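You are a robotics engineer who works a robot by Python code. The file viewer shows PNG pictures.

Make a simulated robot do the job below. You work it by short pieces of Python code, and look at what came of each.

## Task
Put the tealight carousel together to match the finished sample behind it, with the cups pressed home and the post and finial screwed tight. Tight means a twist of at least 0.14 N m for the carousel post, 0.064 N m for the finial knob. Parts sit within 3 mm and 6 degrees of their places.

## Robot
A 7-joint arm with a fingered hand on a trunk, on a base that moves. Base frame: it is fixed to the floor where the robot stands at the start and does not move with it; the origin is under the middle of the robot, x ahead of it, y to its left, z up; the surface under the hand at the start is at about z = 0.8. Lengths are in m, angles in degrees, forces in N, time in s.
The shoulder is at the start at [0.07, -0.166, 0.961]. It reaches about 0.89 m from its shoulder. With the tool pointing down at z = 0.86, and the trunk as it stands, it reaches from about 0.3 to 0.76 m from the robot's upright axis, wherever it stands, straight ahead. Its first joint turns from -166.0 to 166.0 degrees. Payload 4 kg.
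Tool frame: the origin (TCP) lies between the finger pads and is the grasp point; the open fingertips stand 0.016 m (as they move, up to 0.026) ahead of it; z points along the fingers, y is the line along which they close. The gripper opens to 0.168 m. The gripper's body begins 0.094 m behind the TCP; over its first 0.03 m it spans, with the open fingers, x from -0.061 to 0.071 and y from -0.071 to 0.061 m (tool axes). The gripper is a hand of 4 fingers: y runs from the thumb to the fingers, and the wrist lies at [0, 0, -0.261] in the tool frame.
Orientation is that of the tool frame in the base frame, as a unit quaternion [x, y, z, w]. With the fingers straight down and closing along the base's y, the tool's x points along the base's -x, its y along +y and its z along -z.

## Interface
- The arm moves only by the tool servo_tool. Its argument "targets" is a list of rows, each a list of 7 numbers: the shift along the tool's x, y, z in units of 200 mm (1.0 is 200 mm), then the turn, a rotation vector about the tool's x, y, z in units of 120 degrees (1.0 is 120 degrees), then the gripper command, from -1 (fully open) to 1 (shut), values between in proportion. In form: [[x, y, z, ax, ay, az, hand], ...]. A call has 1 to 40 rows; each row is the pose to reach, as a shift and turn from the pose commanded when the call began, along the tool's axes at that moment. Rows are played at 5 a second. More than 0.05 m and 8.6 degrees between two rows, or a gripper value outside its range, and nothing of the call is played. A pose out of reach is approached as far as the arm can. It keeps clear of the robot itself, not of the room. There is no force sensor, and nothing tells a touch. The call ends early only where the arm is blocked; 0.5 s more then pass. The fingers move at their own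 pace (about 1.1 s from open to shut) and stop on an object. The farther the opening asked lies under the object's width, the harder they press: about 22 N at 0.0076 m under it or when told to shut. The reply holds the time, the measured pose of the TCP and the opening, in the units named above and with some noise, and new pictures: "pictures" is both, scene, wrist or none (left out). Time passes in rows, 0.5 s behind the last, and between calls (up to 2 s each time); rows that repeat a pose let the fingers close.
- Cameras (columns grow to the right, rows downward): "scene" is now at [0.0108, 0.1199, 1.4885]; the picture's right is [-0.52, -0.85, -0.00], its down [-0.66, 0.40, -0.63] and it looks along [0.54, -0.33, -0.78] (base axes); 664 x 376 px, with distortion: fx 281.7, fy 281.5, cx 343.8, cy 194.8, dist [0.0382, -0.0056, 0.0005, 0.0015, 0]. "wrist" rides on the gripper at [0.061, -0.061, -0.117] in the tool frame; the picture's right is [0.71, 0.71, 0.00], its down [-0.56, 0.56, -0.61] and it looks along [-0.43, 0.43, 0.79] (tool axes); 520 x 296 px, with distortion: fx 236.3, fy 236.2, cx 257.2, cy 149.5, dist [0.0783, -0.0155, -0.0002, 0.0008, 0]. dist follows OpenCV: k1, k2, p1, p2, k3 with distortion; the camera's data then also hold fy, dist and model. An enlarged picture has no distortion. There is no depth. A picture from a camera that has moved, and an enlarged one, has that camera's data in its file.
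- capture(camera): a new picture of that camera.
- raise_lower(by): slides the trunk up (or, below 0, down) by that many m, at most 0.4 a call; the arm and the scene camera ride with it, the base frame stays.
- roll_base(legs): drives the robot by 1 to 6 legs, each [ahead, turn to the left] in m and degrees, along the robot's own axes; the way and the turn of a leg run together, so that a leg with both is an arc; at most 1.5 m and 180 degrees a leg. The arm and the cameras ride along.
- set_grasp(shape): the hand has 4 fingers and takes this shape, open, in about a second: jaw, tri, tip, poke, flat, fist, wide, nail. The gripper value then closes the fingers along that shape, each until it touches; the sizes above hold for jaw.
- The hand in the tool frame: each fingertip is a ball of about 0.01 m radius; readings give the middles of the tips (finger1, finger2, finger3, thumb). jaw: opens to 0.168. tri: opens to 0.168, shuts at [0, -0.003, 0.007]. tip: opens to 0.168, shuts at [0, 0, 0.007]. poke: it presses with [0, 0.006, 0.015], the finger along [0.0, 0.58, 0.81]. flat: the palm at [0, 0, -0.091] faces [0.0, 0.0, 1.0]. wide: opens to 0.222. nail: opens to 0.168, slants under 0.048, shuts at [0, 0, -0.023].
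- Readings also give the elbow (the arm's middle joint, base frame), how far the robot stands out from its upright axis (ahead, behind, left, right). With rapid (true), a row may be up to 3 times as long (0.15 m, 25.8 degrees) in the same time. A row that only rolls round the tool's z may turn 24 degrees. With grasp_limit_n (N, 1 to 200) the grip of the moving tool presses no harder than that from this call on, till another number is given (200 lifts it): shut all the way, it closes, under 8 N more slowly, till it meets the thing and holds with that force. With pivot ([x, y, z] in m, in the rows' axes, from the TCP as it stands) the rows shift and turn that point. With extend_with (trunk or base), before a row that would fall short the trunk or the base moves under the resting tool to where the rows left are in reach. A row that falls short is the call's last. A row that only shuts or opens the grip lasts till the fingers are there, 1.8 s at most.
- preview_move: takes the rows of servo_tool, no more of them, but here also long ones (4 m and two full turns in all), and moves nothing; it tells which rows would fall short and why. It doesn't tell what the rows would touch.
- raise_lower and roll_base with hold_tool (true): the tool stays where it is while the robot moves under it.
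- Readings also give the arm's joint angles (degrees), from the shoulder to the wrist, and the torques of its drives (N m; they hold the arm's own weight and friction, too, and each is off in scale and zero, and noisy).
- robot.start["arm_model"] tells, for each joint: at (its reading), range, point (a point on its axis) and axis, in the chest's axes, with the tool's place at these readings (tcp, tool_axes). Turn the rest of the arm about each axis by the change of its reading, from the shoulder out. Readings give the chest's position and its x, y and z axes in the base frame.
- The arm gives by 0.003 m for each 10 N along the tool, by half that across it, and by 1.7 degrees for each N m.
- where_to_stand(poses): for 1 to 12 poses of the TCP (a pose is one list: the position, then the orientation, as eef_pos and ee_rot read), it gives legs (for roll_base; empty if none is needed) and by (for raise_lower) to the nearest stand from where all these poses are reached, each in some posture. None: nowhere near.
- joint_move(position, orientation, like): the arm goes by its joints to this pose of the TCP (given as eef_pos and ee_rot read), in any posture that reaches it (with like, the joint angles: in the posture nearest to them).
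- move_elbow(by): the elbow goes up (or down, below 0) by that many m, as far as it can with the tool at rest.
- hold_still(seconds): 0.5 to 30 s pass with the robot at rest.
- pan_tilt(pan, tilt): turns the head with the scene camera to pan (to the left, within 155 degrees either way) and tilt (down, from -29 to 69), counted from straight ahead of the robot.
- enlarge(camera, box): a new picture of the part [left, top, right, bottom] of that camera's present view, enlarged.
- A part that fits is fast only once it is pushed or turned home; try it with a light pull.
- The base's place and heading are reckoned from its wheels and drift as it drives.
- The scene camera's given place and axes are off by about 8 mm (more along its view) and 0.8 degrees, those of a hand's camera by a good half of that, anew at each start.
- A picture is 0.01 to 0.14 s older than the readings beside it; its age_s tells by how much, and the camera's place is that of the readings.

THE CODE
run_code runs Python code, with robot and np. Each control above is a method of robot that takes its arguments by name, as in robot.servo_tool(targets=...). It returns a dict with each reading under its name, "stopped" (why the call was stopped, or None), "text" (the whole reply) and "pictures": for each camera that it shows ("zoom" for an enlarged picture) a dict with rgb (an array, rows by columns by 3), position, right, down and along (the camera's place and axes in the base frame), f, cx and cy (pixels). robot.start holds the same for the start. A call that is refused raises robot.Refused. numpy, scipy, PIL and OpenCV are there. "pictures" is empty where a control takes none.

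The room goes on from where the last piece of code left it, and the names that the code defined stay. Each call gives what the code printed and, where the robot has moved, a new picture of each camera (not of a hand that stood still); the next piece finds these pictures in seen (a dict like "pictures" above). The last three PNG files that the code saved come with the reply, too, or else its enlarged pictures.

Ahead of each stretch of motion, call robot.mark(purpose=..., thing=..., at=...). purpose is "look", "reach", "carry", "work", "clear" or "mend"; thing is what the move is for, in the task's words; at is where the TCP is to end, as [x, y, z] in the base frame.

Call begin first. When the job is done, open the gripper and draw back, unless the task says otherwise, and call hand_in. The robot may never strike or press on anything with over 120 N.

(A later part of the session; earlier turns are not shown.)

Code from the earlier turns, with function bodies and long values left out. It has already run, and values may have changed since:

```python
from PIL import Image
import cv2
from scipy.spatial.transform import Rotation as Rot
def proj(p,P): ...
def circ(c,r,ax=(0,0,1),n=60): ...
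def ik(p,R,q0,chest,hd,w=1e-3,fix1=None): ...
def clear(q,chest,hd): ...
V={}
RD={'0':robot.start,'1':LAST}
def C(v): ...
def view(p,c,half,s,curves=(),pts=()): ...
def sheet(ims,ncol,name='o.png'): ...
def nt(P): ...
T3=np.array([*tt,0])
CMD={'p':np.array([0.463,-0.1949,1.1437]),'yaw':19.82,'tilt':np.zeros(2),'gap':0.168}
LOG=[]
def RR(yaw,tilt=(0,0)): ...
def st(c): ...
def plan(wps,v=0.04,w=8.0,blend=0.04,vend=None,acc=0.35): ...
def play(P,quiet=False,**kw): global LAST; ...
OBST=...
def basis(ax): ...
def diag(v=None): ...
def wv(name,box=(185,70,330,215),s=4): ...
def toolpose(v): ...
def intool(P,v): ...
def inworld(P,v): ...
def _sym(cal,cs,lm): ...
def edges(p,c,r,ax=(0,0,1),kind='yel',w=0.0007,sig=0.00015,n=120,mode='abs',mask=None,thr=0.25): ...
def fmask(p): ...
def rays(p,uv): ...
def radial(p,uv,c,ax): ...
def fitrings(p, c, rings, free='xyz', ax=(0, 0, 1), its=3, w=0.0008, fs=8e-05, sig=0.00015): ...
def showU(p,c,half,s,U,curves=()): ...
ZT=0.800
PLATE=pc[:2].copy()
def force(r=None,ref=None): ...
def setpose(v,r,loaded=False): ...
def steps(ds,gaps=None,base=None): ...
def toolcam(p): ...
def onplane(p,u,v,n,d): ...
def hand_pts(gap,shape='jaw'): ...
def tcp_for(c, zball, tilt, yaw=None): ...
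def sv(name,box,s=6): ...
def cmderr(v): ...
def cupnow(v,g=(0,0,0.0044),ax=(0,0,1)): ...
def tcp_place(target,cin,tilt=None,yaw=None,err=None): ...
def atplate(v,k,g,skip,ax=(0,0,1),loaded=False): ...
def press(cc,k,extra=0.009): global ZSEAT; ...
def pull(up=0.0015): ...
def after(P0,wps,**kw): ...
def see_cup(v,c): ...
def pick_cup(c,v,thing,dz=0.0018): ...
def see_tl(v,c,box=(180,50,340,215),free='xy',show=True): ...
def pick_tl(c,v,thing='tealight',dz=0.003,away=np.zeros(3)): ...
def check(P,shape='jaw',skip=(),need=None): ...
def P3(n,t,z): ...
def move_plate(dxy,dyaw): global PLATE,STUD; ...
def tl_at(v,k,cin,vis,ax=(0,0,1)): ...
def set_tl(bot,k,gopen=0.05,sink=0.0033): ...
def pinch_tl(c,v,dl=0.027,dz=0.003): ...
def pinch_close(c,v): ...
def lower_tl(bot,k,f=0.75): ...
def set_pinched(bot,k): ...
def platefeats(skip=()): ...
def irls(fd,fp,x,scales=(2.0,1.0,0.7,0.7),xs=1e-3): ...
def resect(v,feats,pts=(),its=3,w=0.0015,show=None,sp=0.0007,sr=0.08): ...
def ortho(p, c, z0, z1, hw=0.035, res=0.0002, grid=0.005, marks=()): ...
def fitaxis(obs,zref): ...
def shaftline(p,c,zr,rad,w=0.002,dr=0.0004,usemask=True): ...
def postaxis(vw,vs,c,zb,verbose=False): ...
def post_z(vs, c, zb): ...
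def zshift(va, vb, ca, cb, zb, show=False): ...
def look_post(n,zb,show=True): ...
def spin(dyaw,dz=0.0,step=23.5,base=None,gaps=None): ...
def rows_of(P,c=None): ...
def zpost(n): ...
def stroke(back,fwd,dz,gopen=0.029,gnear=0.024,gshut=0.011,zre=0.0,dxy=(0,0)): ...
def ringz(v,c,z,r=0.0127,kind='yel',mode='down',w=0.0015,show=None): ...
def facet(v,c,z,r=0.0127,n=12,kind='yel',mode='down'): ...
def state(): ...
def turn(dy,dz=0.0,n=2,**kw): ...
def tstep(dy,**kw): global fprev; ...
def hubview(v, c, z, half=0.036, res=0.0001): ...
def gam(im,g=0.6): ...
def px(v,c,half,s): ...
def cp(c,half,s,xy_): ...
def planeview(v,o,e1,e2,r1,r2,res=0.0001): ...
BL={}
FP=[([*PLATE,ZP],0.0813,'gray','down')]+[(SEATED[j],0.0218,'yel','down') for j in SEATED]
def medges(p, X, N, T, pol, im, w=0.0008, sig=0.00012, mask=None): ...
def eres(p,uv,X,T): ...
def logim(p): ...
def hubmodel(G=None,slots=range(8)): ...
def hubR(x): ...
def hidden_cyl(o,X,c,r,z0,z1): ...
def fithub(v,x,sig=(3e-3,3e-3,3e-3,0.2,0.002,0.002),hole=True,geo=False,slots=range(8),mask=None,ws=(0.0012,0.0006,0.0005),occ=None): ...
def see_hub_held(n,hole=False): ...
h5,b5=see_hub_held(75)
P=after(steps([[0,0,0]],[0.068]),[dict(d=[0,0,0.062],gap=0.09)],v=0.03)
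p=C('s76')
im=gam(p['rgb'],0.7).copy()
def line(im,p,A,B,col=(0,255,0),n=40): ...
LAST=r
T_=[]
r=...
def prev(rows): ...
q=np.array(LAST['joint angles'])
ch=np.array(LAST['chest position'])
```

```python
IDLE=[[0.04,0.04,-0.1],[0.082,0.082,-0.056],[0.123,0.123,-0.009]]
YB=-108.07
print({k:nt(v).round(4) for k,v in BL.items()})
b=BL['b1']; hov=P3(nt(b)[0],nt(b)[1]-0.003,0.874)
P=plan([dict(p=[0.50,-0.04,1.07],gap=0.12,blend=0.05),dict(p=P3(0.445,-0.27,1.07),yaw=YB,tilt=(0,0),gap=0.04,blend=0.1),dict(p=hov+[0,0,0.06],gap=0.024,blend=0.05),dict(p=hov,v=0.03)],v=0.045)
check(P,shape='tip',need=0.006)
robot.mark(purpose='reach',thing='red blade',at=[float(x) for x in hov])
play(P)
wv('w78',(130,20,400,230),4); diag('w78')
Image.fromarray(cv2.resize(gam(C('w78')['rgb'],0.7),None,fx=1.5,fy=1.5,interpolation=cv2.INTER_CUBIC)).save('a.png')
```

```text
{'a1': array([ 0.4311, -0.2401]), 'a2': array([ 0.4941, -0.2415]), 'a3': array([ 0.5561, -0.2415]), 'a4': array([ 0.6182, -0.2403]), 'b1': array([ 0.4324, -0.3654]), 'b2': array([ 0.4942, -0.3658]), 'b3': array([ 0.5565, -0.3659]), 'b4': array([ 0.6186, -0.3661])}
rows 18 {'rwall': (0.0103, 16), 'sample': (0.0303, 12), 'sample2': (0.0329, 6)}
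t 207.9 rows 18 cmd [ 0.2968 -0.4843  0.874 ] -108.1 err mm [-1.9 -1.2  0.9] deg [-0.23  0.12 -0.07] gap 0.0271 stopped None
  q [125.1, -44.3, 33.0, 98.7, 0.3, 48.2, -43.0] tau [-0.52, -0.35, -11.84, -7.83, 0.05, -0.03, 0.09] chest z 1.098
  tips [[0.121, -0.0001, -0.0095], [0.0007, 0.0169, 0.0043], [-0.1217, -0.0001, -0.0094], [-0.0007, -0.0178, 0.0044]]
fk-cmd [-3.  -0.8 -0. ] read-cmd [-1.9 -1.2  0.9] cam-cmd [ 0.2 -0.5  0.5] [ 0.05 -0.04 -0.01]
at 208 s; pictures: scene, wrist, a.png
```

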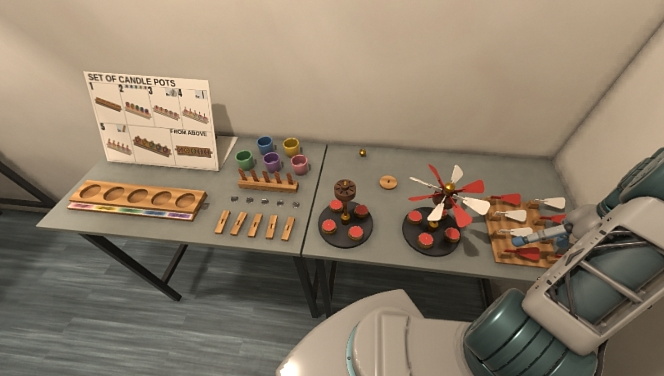

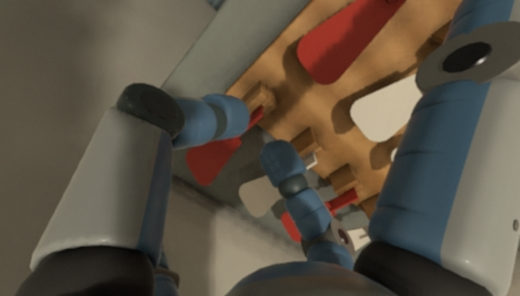

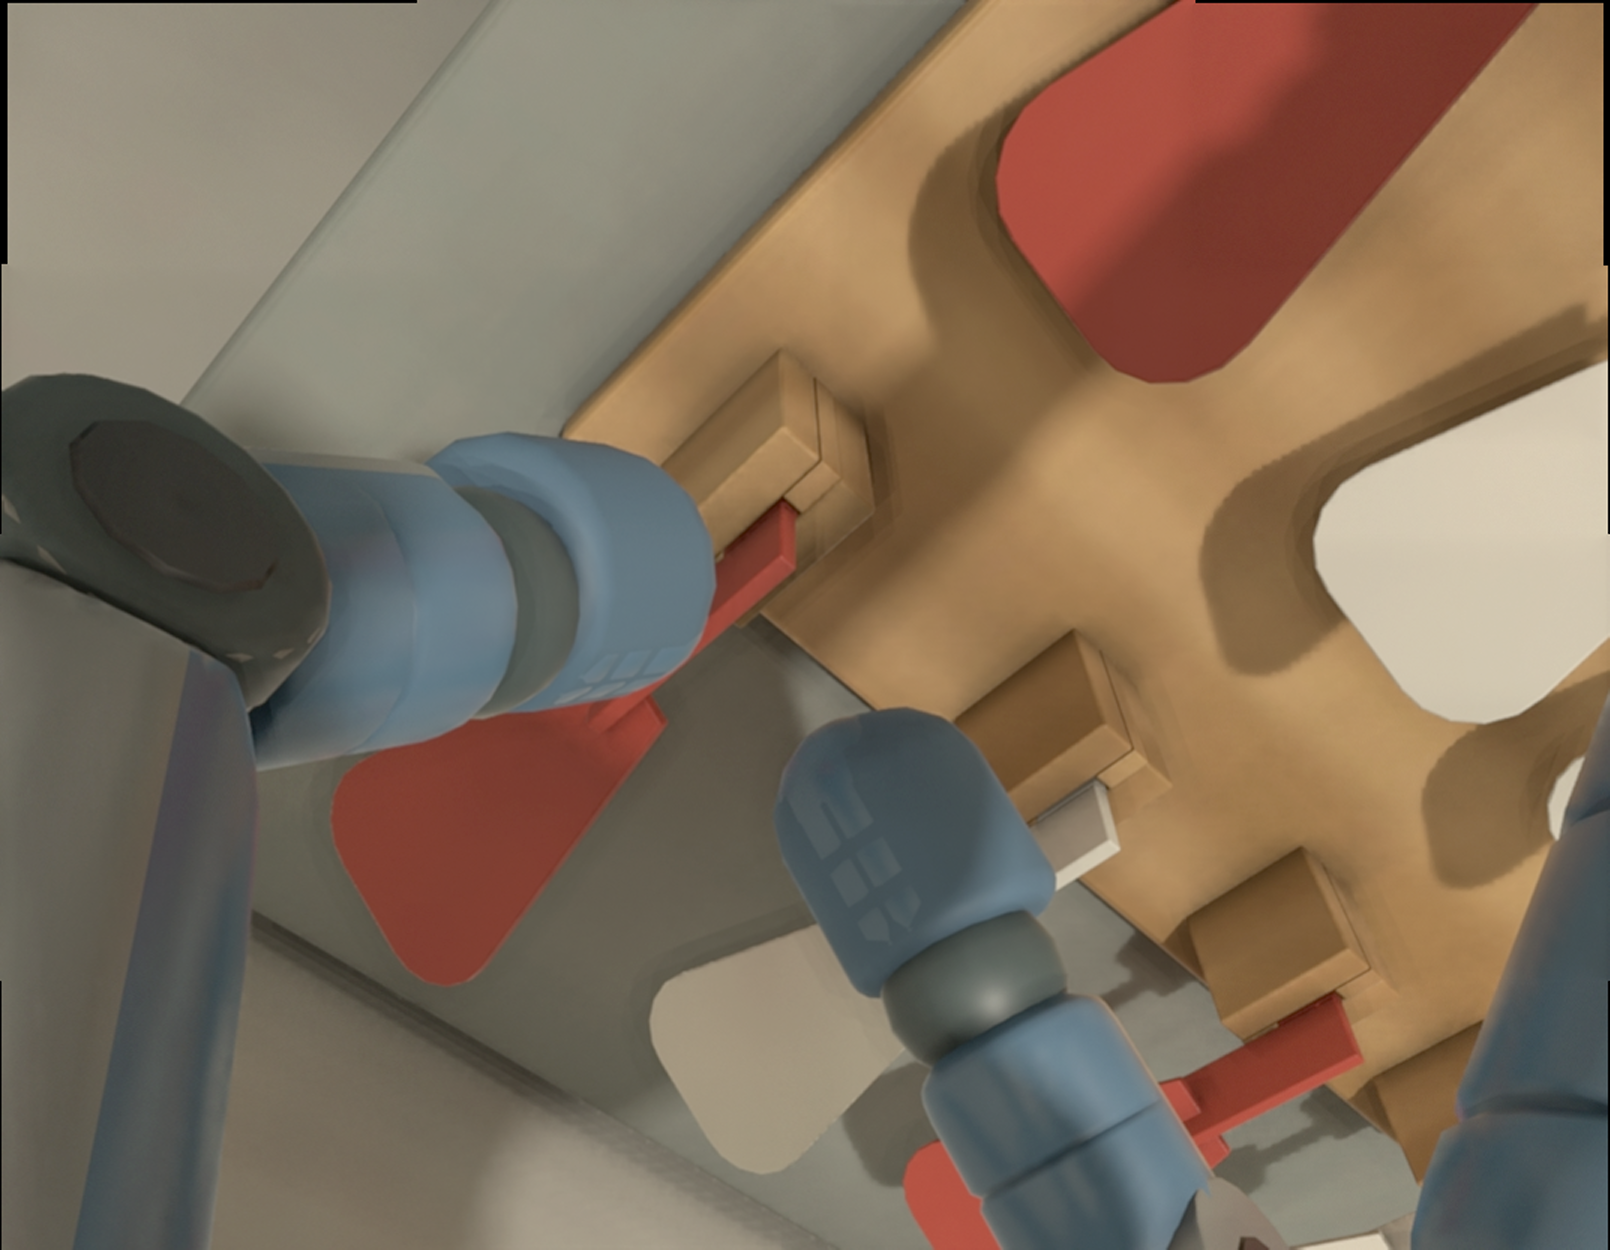

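```python
for s,r in LOG:
    t=np.array(r['fingertips'])
    if s[6]<0.045: print(round(s[6],4),r['finger_gap'],r['shape'],'ry',round((t[1,1]-t[3,1])/2,4),'rx',round((t[0,0]-t[2,0])/2,4),'z',t[:,2].round(4))
p=C('w78'); t=np.array(LAST['fingertips']); cs=[]
for i in(1,3):
    c=inworld(t[i],'w78'); cs.append(circ(c,0.01,c-p['position']))
sheet([gam(view('w78',inworld([0,0,0.005],'w78'),(330,260),2,cs),0.7)],1,'a.png')
```

```text
0.035 0.045 jaw ry 0.0274 rx 0.0278 z [0.0047 0.0051 0.005  0.0052]
0.035 0.045 jaw ry 0.0274 rx 0.0278 z [0.0047 0.0051 0.005  0.0052]
0.035 0.045 jaw ry 0.0274 rx 0.0278 z [0.0047 0.0051 0.005  0.0052]
0.035 0.0452 jaw ry 0.0271 rx 0.027 z [0.006  0.0048 0.005  0.0052]
0.035 0.0461 jaw ry 0.0273 rx 0.0266 z [0.006  0.0048 0.0041 0.004 ]
0.035 0.0461 jaw ry 0.0273 rx 0.0268 z [0.006  0.0048 0.0048 0.004 ]
0.035 0.0474 jaw ry 0.0277 rx 0.0276 z [0.0047 0.0043 0.0043 0.0038]
0.035 0.0361 jaw ry 0.0271 rx 0.0267 z [0.0064 0.0072 0.0063 0.0056]
0.036 0.0439 jaw ry 0.0273 rx 0.0276 z [0.0056 0.0052 0.0052 0.0051]
0.036 0.0439 jaw ry 0.0273 rx 0.0276 z [0.0056 0.0052 0.0052 0.0051]
0.036 0.0436 jaw ry 0.0273 rx 0.027 z [0.0051 0.0052 0.0052 0.0051]
0.036 0.0431 jaw ry 0.028 rx 0.027 z [0.0051 0.0052 0.0052 0.0051]
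0.036 0.0498 jaw ry 0.0291 rx 0.0286 z [0.0042 0.0039 0.0046 0.0042]
0.036 0.0478 jaw ry 0.028 rx 0.0286 z [0.0042 0.0042 0.0046 0.0047]
0.036 0.0478 jaw ry 0.028 rx 0.0286 z [0.0042 0.0042 0.0035 0.0047]
0.036 0.0475 jaw ry 0.028 rx 0.0279 z [0.0044 0.0042 0.0039 0.0047]
0.036 0.0494 jaw ry 0.028 rx 0.0276 z [0.0024 0.0026 0.0039 0.0035]
0.036 0.0487 jaw ry 0.0278 rx 0.0281 z [0.0036 0.0026 0.0037 0.0045]
0.036 0.0478 jaw ry 0.0276 rx 0.0276 z [0.004  0.0039 0.0045 0.004 ]
0.036 0.048 jaw ry 0.0276 rx 0.0272 z [0.004  0.0039 0.0041 0.0043]
0.036 0.0487 jaw ry 0.0276 rx 0.0272 z [0.004  0.0039 0.0041 0.0043]
0.036 0.0494 jaw ry 0.0276 rx 0.0271 z [0.004  0.0039 0.0038 0.0043]
0.033 0.0385 jaw ry 0.0254 rx 0.0262 z [0.0058 0.0043 0.0066 0.0054]
0.033 0.0385 jaw ry 0.0254 rx 0.0262 z [0.0058 0.0043 0.0066 0.0054]
0.033 0.0412 jaw ry 0.0258 rx 0.026 z [0.0043 0.005  0.0051 0.0048]
0.033 0.0413 jaw ry 0.0256 rx 0.026 z [0.0043 0.005  0.0051 0.005 ]
0.036 0.036 jaw ry 0.0277 rx 0.0284 z [0.0074 0.006  0.0074 0.0076]
0.011 0.023 jaw ry 0.0164 rx 0.0158 z [0.0049 0.0039 0.0036 0.0051]
0.011 0.0232 jaw ry 0.0164 rx 0.0158 z [0.0039 0.0039 0.0036 0.0051]
0.011 0.0226 jaw ry 0.0164 rx 0.0158 z [0.0039 0.0039 0.0036 0.0051]
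0.011 0.0226 jaw ry 0.0164 rx 0.0158 z [0.0039 0.0039 0.0036 0.0051]
0.011 0.0227 jaw ry 0.0164 rx 0.0158 z [0.0039 0.0039 0.0036 0.0051]
0.011 0.0266 jaw ry 0.0168 rx 0.0166 z [0.0039 0.0039 0.0035 0.0038]
0.011 0.0246 jaw ry 0.0166 rx 0.0163 z [0.0039 0.0046 0.0045 0.0038]
0.011 0.025 jaw ry 0.0164 rx 0.017 z [0.0039 0.0041 0.004  0.0038]
0.011 0.0264 jaw ry 0.017 rx 0.0168 z [0.0039 0.004  0.0048 0.0038]
0.011 0.0259 jaw ry 0.0174 rx 0.0164 z [0.0039 0.0037 0.0037 0.0038]
0.011 0.0257 jaw ry 0.0174 rx 0.0164 z [0.0039 0.0037 0.0037 0.0038]
0.011 0.0252 jaw ry 0.0164 rx 0.0164 z [0.0039 0.0032 0.0037 0.0054]
0.002 0.0264 jaw ry 0.0156 rx 0.0154 z [0.0033 0.0024 0.0037 0.0027]
0.002 0.0264 jaw ry 0.0156 rx 0.0149 z [0.0033 0.0024 0.004  0.0027]
0.002 0.0264 jaw ry 0.0156 rx 0.0149 z [0.0033 0.0024 0.004  0.0027]
0.002 0.0264 jaw ry 0.0156 rx 0.0154 z [0.0044 0.0024 0.004  0.0027]
0.04 0.0399 jaw ry 0.0289 rx 0.0292 z [0.0075 0.0055 0.0072 0.0069]
0.024 0.0271 tip ry 0.0173 rx 0.1214 z [-0.0095  0.0043 -0.0094  0.0044]
at 208 s; pictures: a.png
```

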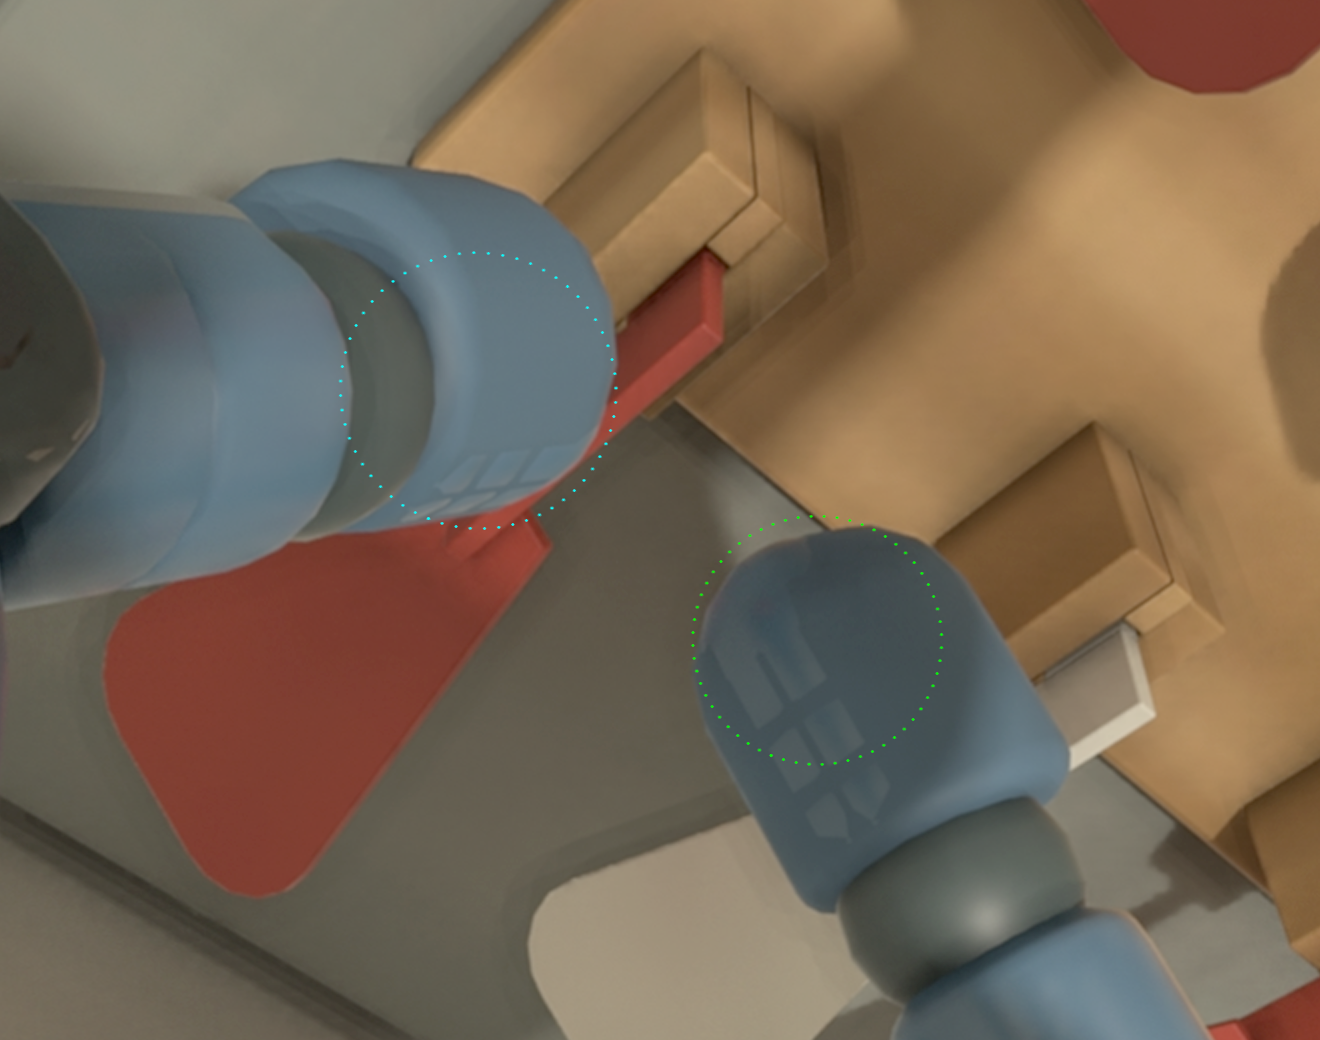

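```python
ims=[]
def tipview(v,T,cands=()):
    p=C(v); out=[]
    for i in(3,1):
        c=inworld(T[i],v); cs=[circ(c,0.01,c-p['position'])]
        for r_,z_ in cands:
            c2=inworld([0,r_*(1 if i==1 else -1),z_],v); cs.append(circ(c2,0.01,c2-p['position']))
        out.append(gam(view(v,c,(120,120),2*V['w78']['f']/V[v]['f'],cs),0.7))
    return out
ims+=tipview('w76',np.array([[0,0,0],[0,0.0542,0.0068],[0,0,0],[0,-0.0542,0.0068]]))+tipview('w71',np.array([[0,0,0],[0,0.0465,0.0068],[0,0,0],[0,-0.0465,0.0068]]))
ims+=tipview('w78',np.array([[0,0,0],[0,0.0173,0.0043],[0,0,0],[0,-0.0173,0.0043]]))+tipview('w78',np.array([[0,0,0],[0,0.021,0.0068],[0,0,0],[0,-0.021,0.0068]]))
sheet(ims,4,'a.png'); print(LAST['text'])
```

```text
time: 207.9
eef_pos: [0.2949, -0.4855, 0.8749]
ee_rot: [0.81, 0.587, -0.002, 0.001]
finger_gap: 0.0271
shape: tip
fingertips: [[0.121, -0.0001, -0.0095], [0.0007, 0.0169, 0.0043], [-0.1217, -0.0001, -0.0094], [-0.0007, -0.0178, 0.0044]]
joint angles: [125.1, -44.3, 33.0, 98.7, 0.3, 48.2, -43.0]
joint torques: [-0.52, -0.35, -11.84, -7.83, 0.05, -0.03, 0.09]
elbow: [0.1784, -0.2735, 1.2996]
joints allow a turn about the tool's z of: [230.0, -50.0]
trunk travel left (down, up): [-0.582, 0.008]
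robot x, y, heading: [0.0815, 0.0135, 19.8]
stands out: [0.263, 0.263, 0.267, 0.654]
chest position: [0.0823, 0.0147, 1.098]
chest axes: [[0.9405, 0.3397, 0.0002], [-0.3397, 0.9405, 0.0], [-0.0002, -0.0001, 1.0]]
head pan, tilt: [-31.3, 50.8]
at 208 s; pictures: a.png
```

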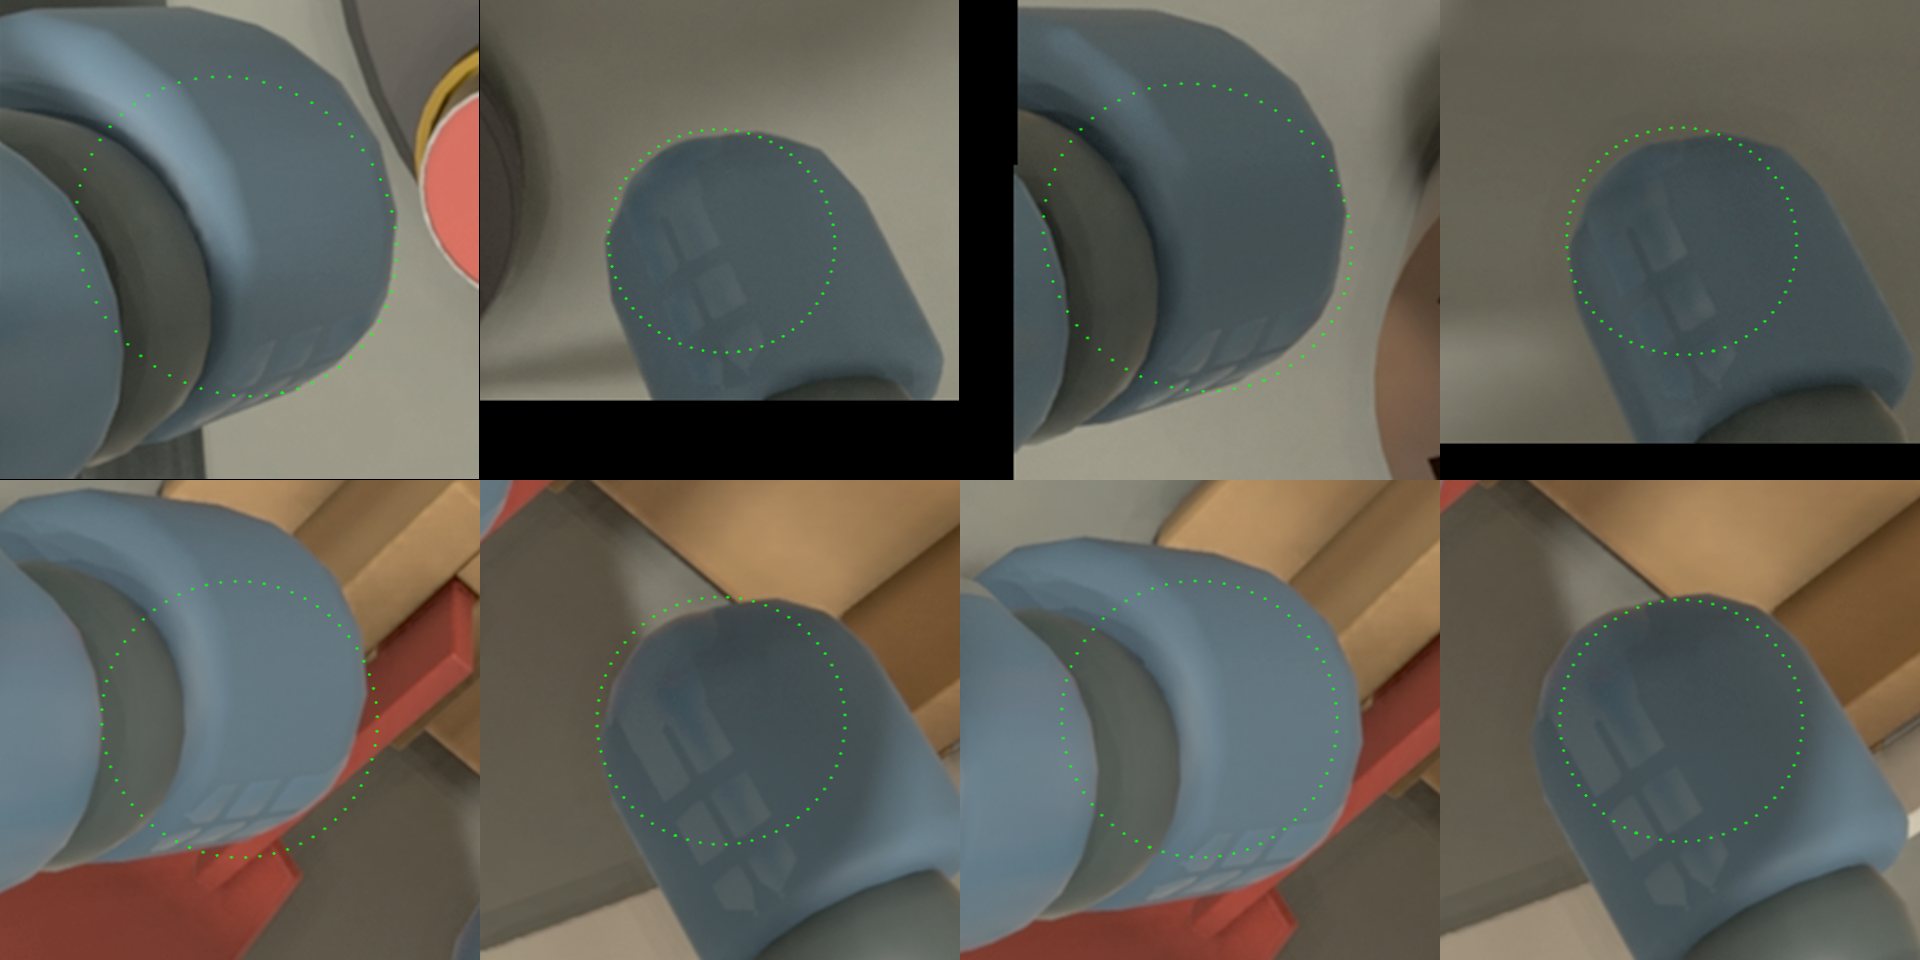

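```python
r=robot.hold_still(seconds=0.5); LAST=r; print(r['finger_gap'],r['fingertips'],r['eef_pos'])
LOG.append((st(CMD),{k:v for k,v in r.items() if k!='pictures'}))
wv('w79',(130,20,400,230),4)
ims=tipview('w79',np.array(r['fingertips']))+tipview('w78',np.array(r['fingertips']))
sheet(ims,4,'a.png')
```

```text
0.0237 [[0.1242, -0.0002, -0.0126], [-0.0009, 0.0213, 0.0057], [-0.1244, -0.0005, -0.0131], [-0.0002, -0.0218, 0.0069]] [0.2954, -0.4853, 0.8749]
at 208 s; pictures: scene, wrist, a.png
```

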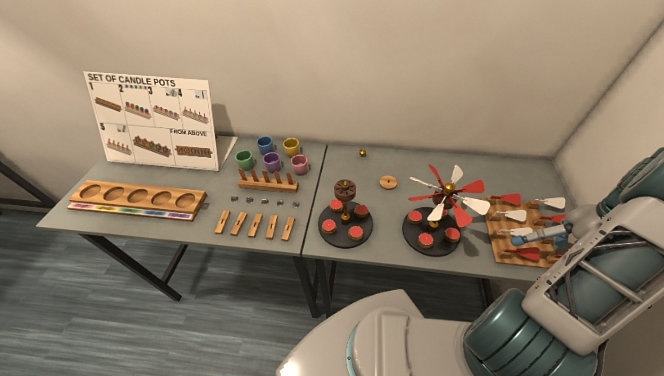

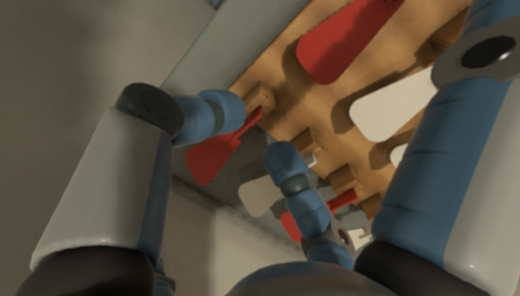

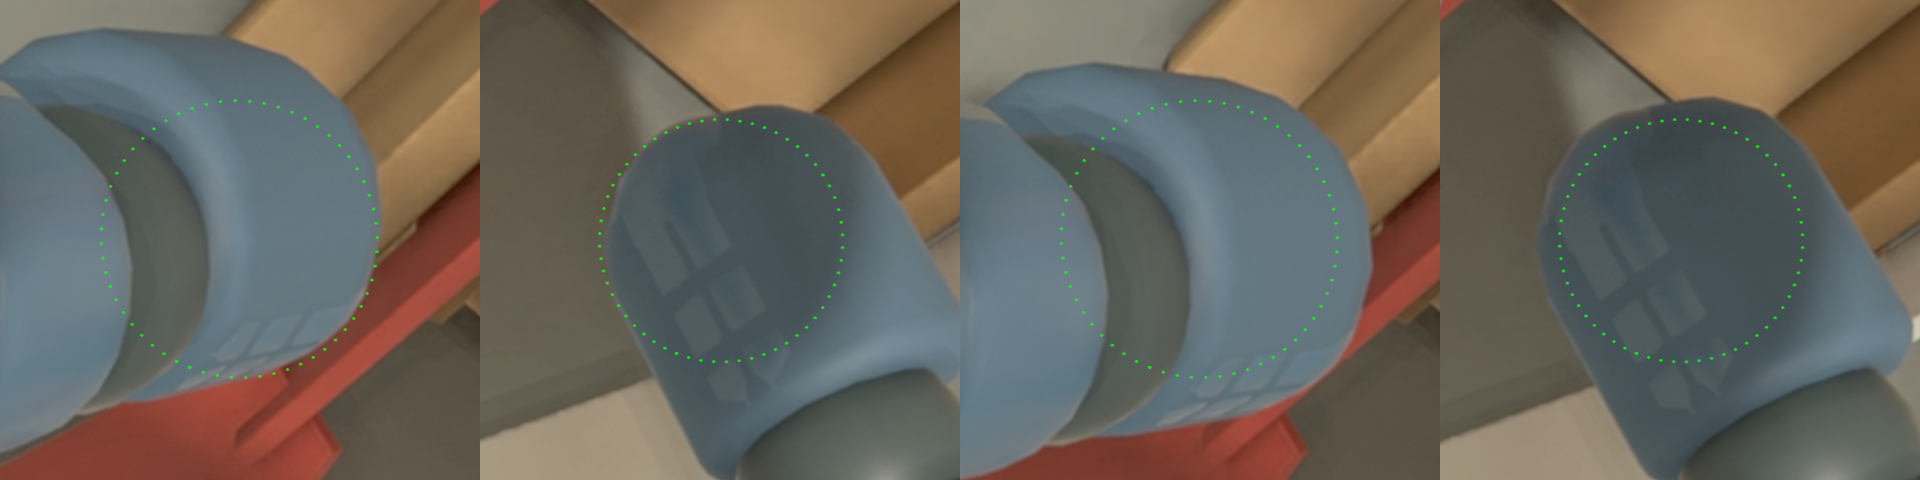

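```python
IDLE=[[0.04,0.04,-0.1],[0.083,0.083,-0.057],[0.1243,0.1243,-0.0128]]
def bR(x): return Rot.from_rotvec([0,0,x[3]])*Rot.from_rotvec([0,x[4],0])*Rot.from_rotvec([x[5],0,0])
def bW(x,X): return bR(x).apply(np.array(X)*1e-3)+x[:3]
xb=np.array([*BL['b1'],np.radians(YB),0,0]); xb[2]=0.844
p=C('w79')
def stemlines(x): return [bW(x,[[0,-1.25,0],[35,-1.25,0],[35,1.25,0],[0,1.25,0],[0,-1.25,0],[0,-1.25,-13.2],[10,-1.25,-13.2],[10,-1.25,-11.3],[35,-1.25,-11.3]]),bW(x,[[0,1.25,0],[0,1.25,-13.2]])]
im=gam(view(p,bW(xb,[25,0,-5]),(190,170),4,stemlines(xb)),0.6)
Image.fromarray(im).save('a.png')
R=bR(xb); pv=np.radians(36)
ims=[]
for v,k in(('w79','b1'),('s2','b1'),('s2','b2'),('w79','a1')):
    o=BL[k].copy(); o[2]=0.844-0.005
    ims.append(planeview(v,o,R.apply([1,0,0]),R.apply([0,np.cos(pv),np.sin(pv)]),(-0.005,0.09),(-0.024,0.024)))
sheet(ims,2,'b.png')
```

```text
at 208 s; pictures: a.png, b.png
```

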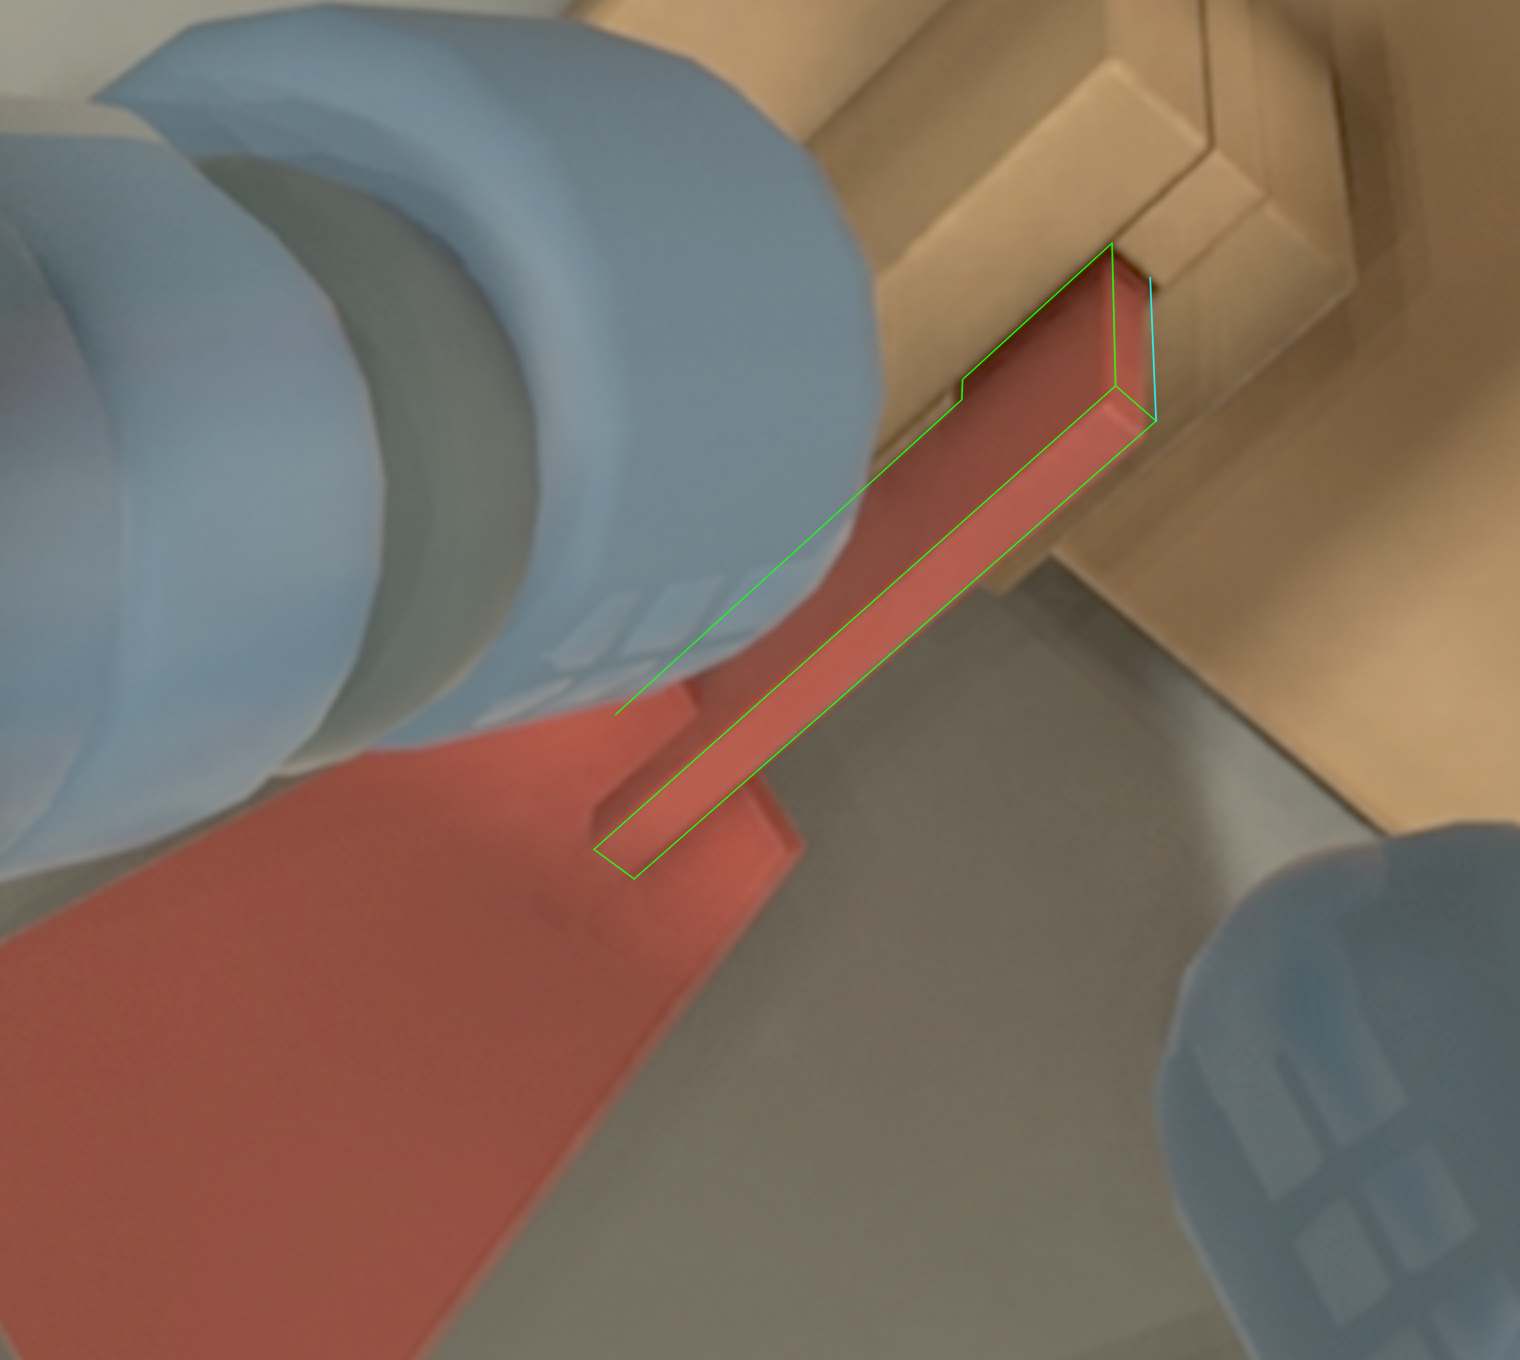

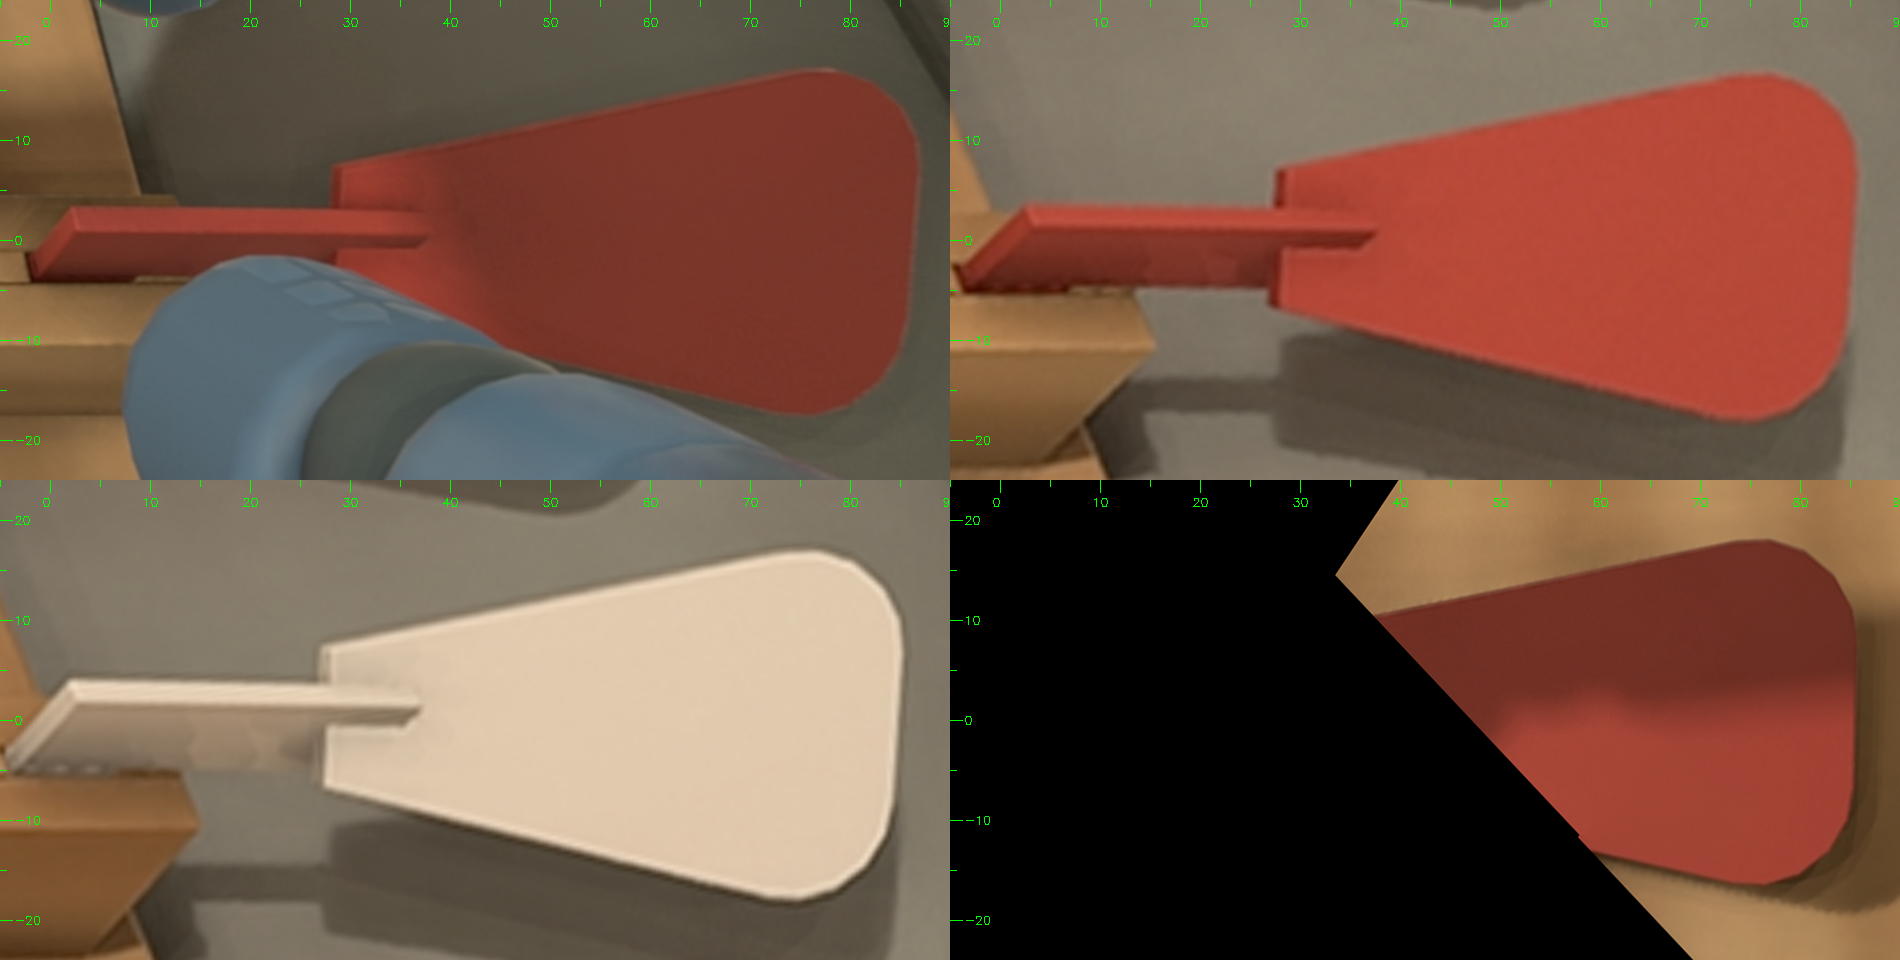

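```python
BG=dict(H=11.3,h=1.25,tab=10.0,D=24.0,L=35.0,zv=-5.0,al=37.0,hv=0.9,u0=27.5,w0=6.8,u1=73.0,w1=16.9,ua=77.0,wa=17.1,ub=80.5,wb=15.8,uc=83.2,wc=13.2,ud=84.6,wd=9.7,ue=84.8,we=5.0)
def prisms(G):
    stem=(np.array([[0,0],[0,-G['D']],[G['tab'],-G['D']],[G['tab'],-G['H']],[G['L'],-G['H']],[G['L'],0]],float),np.zeros(3),np.array([1.,0,0]),np.array([0,0,1.]),G['h'])
    hs=[[G['u'+k],G['w'+k]] for k in'01abcde']; a=np.radians(G['al'])
    vane=(np.array([[u,-w] for u,w in hs]+hs[::-1],float),np.array([0,0,G['zv']]),np.array([1.,0,0]),np.array([0,np.cos(a),np.sin(a)]),G['hv'])
    return [stem,vane]
NS=[[12,6,6,8,3,14],[14,2,2,2,2,1,4,1,2,2,2,2,14,6]]
def blademodel(G,o,sides=None):
    X=[];N=[];T=[];tag=[];S=[]
    for j,(poly,c,e1,e2,h) in enumerate(prisms(G)):
        e3=np.cross(e1,e2)
        for i in range(len(poly)):
            a,b=poly[i],poly[(i+1)%len(poly)]; d=(b-a)/np.linalg.norm(b-a); m=e1*d[1]-e2*d[0]; t=e1*d[0]+e2*d[1]; n=NS[j][i]
            for u in (np.arange(n)+0.5)/n:
                q=a+(b-a)*u; P=c+e1*q[0]+e2*q[1]; vd=o-P
                s=np.sign(e3@vd)*(-1 if m@vd>0 else 1) if sides is None else sides[len(S)]
                nv=np.cross(t,vd); nv/=np.linalg.norm(nv); nv*=np.sign(nv@(m+e3*s))
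                X.append(P+e3*s*h);N.append(nv);T.append(t);tag.append(100*j+i);S.append(s)
    return [np.array(v) for v in(X,N,T,tag,S)]
from matplotlib.path import Path as MPath
def blade_cover(G,o,X,skipself=None,both=True):
    # does the ray from o through X meet the blade's body (blade frame, mm)?
    hit=np.zeros(len(X),bool)
    for poly,c,e1,e2,h in prisms(G):
        e3=np.cross(e1,e2); path=MPath(poly)
        for s in(-1,0,1):
            u=((c+e3*s*h-o)@e3)/((X-o)@e3); Pq=o+(X-o)*u[:,None]-c
            hit|=path.contains_points(np.stack([Pq@e1,Pq@e2],1))&(both|(u<1))
    return hit
def segdist(o,X,A,B):
    u=np.linspace(0,1,25); Q=A+(B-A)*u[:,None]; d=X-o; L=np.linalg.norm(d,axis=1); d=d/L[:,None]
    s=np.clip((Q-o)@d.T,0,L[None]); return np.linalg.norm(Q[:,None,:]-o-s[...,None]*d[None],axis=2).min(0)
def hand_occ(v,gap=None):
    vw=v if v[0]=='w' else 'w'+v[1:]
    if vw not in V or v in('s0','s1','s2'): return lambda o,X:np.zeros(len(X),bool)
    tp=np.array(RD[vw]['fingertips']); segs=[]
    for i,d in enumerate(([1,0],[0,1],[-1,0],[0,-1])):
        r=np.linalg.norm(tp[i,:2]); kn=np.array([*(np.array(d)*np.interp(r,[0.01,0.0275,0.038,0.094,0.124],[0.054,0.063,0.0675,0.078,0.09])),np.interp(r,[0.01,0.038,0.124],[-0.039,-0.0437,-0.06])])
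        segs+=[(tp[i],kn,0.0125),(kn,np.array([d[0]*0.04,d[1]*0.04,-0.1]),0.016)]
    segs.append((np.array([0,0,-0.14]),np.array([0,0,-0.3]),0.06 if v[0]=='s' else 0.0))
    segs=[(inworld(a,vw),inworld(b,vw),r) for a,b,r in segs]
    return lambda o,X:np.any([segdist(o,X,a,b)<r for a,b,r in segs],0)
def blade_edges(v,x,G,w,zmin=None,occ=None,red=False):
    p=C(v); R=bR(x); o=R.inv().apply(p['position']-x[:3])*1e3
    X,N,T,tag,S=blademodel(G,o); Xw=R.apply(X*1e-3)+x[:3]
    if 'log' not in V[v]: V[v]['log']=logim(p); V[v]['fm']=fmask(p)
    im=V[v]['log']; sg=0.00012 if v[0]=='w' else 0.0003
    if red: uv,g,ok,ds=medges(p,Xw,R.apply(N),R.apply(T),-1,im[...,0]-im[...,1],w,sig=sg,mask=V[v]['fm'])
    else: uv,g,ok,ds=medges(p,Xw,R.apply(N),R.apply(T),0,im,w,sig=sg,mask=V[v]['fm'])
    ok&=~blade_cover(G,o,X+N*0.7)&~hand_occ(v)(p['position'],Xw)
    if zmin is not None: ok&=X[:,2]>np.where(X[:,0]<17,zmin,-99)
    if occ is not None: ok&=~occ(p['position'],Xw)
    if ok.sum(): ok&=g>0.25*np.percentile(g[ok],60)
    return dict(v=v,p=p,uv=uv[ok],ok=ok,S=S,o=o,X=X[ok],T=T[ok],tag=tag[ok],sd=0.0001 if v[0]=='w' else 0.0002)
def fitblade(vs,x,sig=(2e-3,2e-3,2e-3,0.05,0.05,0.05),zmin=None,occ=None,red=False,ws=(0.0012,0.0007,0.0005),G=None,extra=None,quiet=False):
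    G=G or BG; x0=np.array(x,float); x=x0.copy()
    for w in ws:
        E=[blade_edges(v,x,G,max(w,0.0008) if v[0]=='s' else w,zmin,occ,red) for v in vs]; E=[e for e in E if len(e['uv'])]
        def fd(y):
            R=bR(y); return np.concatenate([eres(e['p'],e['uv'],R.apply(e['X']*1e-3)+y[:3],R.apply(e['T']))/e['sd'] for e in E])
        x=irls(fd,lambda y:np.concatenate([(y-x0)/sig,extra(y) if extra else []]),x)
    r=fd(x); fitblade.E=E; fitblade.cov=np.linalg.inv(irls.J.T@irls.J)
    if not quiet: print('blade',x[:3].round(5),'yaw,pitch,roll',np.degrees(x[3:]).round(2),'n',[len(e['uv']) for e in E],'inl',(np.abs(r)<2).sum(),'med',np.median(np.abs(r)).round(2),'sd mm',(np.sqrt(np.diag(fitblade.cov))[:3]*1e3).round(2))
    return x
RED={'a1':1,'a2':0,'a3':0,'a4':1,'b1':1,'b2':0,'b3':1,'b4':0}
def x_rack(k): return np.array([*BL[k][:2],0.844,np.radians(YB),0,0])
xb=fitblade(['w79'],x_rack('b1'),zmin=-11,red=True)
sheet([gam(showU(C('w79'),bW(xb,[40,0,-5]),(220,210),3,fitblade.E[0]['uv']),0.6)],1,'a.png')
```

```text
Traceback (most recent call last):
  File "code121", line 20, in <module>
    from matplotlib.path import Path as MPath
ModuleNotFoundError: No module named 'matplotlib'
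at 208 s; pictures: none, as the robot has not moved
```

```python
def inpoly(poly,Q):
    a=poly; b=np.roll(poly,-1,0); x=Q[:,0,None]; y=Q[:,1,None]
    with np.errstate(all='ignore'): c=((a[:,1]>y)!=(b[:,1]>y))&(x<(b[:,0]-a[:,0])*(y-a[:,1])/(b[:,1]-a[:,1])+a[:,0])
    return c.sum(1)%2==1
def blade_cover(G,o,X,both=True):
    hit=np.zeros(len(X),bool)
    for poly,c,e1,e2,h in prisms(G):
        e3=np.cross(e1,e2)
        for s in(-1,0,1):
            u=((c+e3*s*h-o)@e3)/((X-o)@e3); Pq=o+(X-o)*u[:,None]-c
            hit|=inpoly(poly,np.stack([Pq@e1,Pq@e2],1))&(both|(u<1))
    return hit
def segdist(o,X,A,B):
    u=np.linspace(0,1,25); Q=A+(B-A)*u[:,None]; d=X-o; L=np.linalg.norm(d,axis=1); d=d/L[:,None]
    s=np.clip((Q-o)@d.T,0,L[None]); return np.linalg.norm(Q[:,None,:]-o-s[...,None]*d[None],axis=2).min(0)
def hand_occ(v,gap=None):
    vw=v if v[0]=='w' else 'w'+v[1:]
    if vw not in V or v in('s0','s1','s2'): return lambda o,X:np.zeros(len(X),bool)
    tp=np.array(RD[vw]['fingertips']); segs=[]
    for i,d in enumerate(([1,0],[0,1],[-1,0],[0,-1])):
        r=np.linalg.norm(tp[i,:2]); kn=np.array([*(np.array(d)*np.interp(r,[0.01,0.0275,0.038,0.094,0.124],[0.054,0.063,0.0675,0.078,0.09])),np.interp(r,[0.01,0.038,0.124],[-0.039,-0.0437,-0.06])])
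        segs+=[(tp[i]*0.8+kn*0.2,kn,0.0115),(kn,np.array([d[0]*0.04,d[1]*0.04,-0.1]),0.016)]
    segs.append((np.array([0,0,-0.14]),np.array([0,0,-0.3]),0.06 if v[0]=='s' else 0.0))
    segs=[(inworld(a,vw),inworld(b,vw),r) for a,b,r in segs]
    return lambda o,X:np.any([segdist(o,X,a,b)<r for a,b,r in segs],0)
def blade_edges(v,x,G,w,zmin=None,occ=None,red=False):
    p=C(v); R=bR(x); o=R.inv().apply(p['position']-x[:3])*1e3
    X,N,T,tag,S=blademodel(G,o); Xw=R.apply(X*1e-3)+x[:3]
    if 'log' not in V[v]: V[v]['log']=logim(p); V[v]['fm']=fmask(p)
    im=V[v]['log']; sg=0.00012 if v[0]=='w' else 0.0003
    if red: uv,g,ok,ds=medges(p,Xw,R.apply(N),R.apply(T),-1,im[...,0]-im[...,1],w,sig=sg,mask=V[v]['fm'])
    else: uv,g,ok,ds=medges(p,Xw,R.apply(N),R.apply(T),0,im,w,sig=sg,mask=V[v]['fm'])
    ok&=~blade_cover(G,o,X+N*0.7)&~hand_occ(v)(p['position'],Xw)
    if zmin is not None: ok&=X[:,2]>np.where(X[:,0]<17,zmin,-99)
    if occ is not None: ok&=~occ(p['position'],Xw)
    if ok.sum(): ok&=g>0.25*np.percentile(g[ok],60)
    return dict(v=v,p=p,uv=uv[ok],ok=ok,S=S,o=o,X=X[ok],T=T[ok],tag=tag[ok],sd=0.0001 if v[0]=='w' else 0.0002)
def fitblade(vs,x,sig=(2e-3,2e-3,2e-3,0.05,0.05,0.05),zmin=None,occ=None,red=False,ws=(0.0012,0.0007,0.0005),G=None,extra=None,quiet=False):
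    G=G or BG; x0=np.array(x,float); x=x0.copy()
    for w in ws:
        E=[blade_edges(v,x,G,max(w,0.0008) if v[0]=='s' else w,zmin,occ,red) for v in vs]; E=[e for e in E if len(e['uv'])]
        def fd(y):
            R=bR(y); return np.concatenate([eres(e['p'],e['uv'],R.apply(e['X']*1e-3)+y[:3],R.apply(e['T']))/e['sd'] for e in E])
        x=irls(fd,lambda y:np.concatenate([(y-x0)/sig,extra(y) if extra else []]),x)
    r=fd(x); fitblade.E=E; fitblade.cov=np.linalg.inv(irls.J.T@irls.J)
    if not quiet: print('blade',x[:3].round(5),'yaw,pitch,roll',np.degrees(x[3:]).round(2),'n',[len(e['uv']) for e in E],'inl',(np.abs(r)<2).sum(),'med',np.median(np.abs(r)).round(2),'sd mm',(np.sqrt(np.diag(fitblade.cov))[:3]*1e3).round(2))
    return x
RED={'a1':1,'a2':0,'a3':0,'a4':1,'b1':1,'b2':0,'b3':1,'b4':0}
def x_rack(k): return np.array([*BL[k][:2],0.844,np.radians(YB),0,0])
xb=fitblade(['w79'],x_rack('b1'),zmin=-11,red=True)
sheet([gam(showU(C('w79'),bW(xb,[40,0,-5]),(220,210),3,fitblade.E[0]['uv']),0.6)],1,'a.png')
XR={}
for k in BL: print(k,end=' '); XR[k]=fitblade(['s2'],x_rack(k),zmin=-11,red=RED[k],sig=(1e-3,1e-3,1e-4,0.05,0.03,0.03),ws=(0.0015,0.001,0.0008))
```

```text
blade [ 0.2966 -0.4804  0.8479] yaw,pitch,roll [-107.75    1.68    2.21] n [59] inl 48 med 0.77 sd mm [0.18 0.32 0.62]
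a1 blade [ 0.3361 -0.3626  0.844 ] yaw,pitch,roll [-107.94    0.63    0.95] n [67] inl 55 med 0.6 sd mm [0.09 0.16 0.1 ]
a2 blade [ 0.3953 -0.382   0.844 ] yaw,pitch,roll [-108.05    0.46    1.11] n [64] inl 53 med 0.66 sd mm [0.09 0.17 0.1 ]
a3 blade [ 0.4543 -0.4011  0.844 ] yaw,pitch,roll [-108.11    0.39    1.17] n [65] inl 49 med 0.71 sd mm [0.1  0.17 0.1 ]
a4 blade [ 0.5131 -0.4203  0.844 ] yaw,pitch,roll [-107.84    0.52    0.63] n [67] inl 54 med 0.65 sd mm [0.11 0.16 0.1 ]
b1 blade [ 0.2974 -0.4817  0.844 ] yaw,pitch,roll [-107.95    0.72    1.04] n [70] inl 56 med 0.67 sd mm [0.08 0.19 0.1 ]
b2 blade [ 0.3565 -0.5009  0.844 ] yaw,pitch,roll [-108.02    0.52    1.55] n [65] inl 56 med 0.6 sd mm [0.09 0.19 0.1 ]
b3 blade [ 0.4153 -0.52    0.844 ] yaw,pitch,roll [-107.87    0.58    0.91] n [67] inl 58 med 0.73 sd mm [0.1  0.18 0.1 ]
b4 blade [ 0.4746 -0.5395  0.844 ] yaw,pitch,roll [-108.02    0.55    1.71] n [65] inl 53 med 0.81 sd mm [0.1  0.19 0.1 ]
at 208 s; pictures: a.png
```

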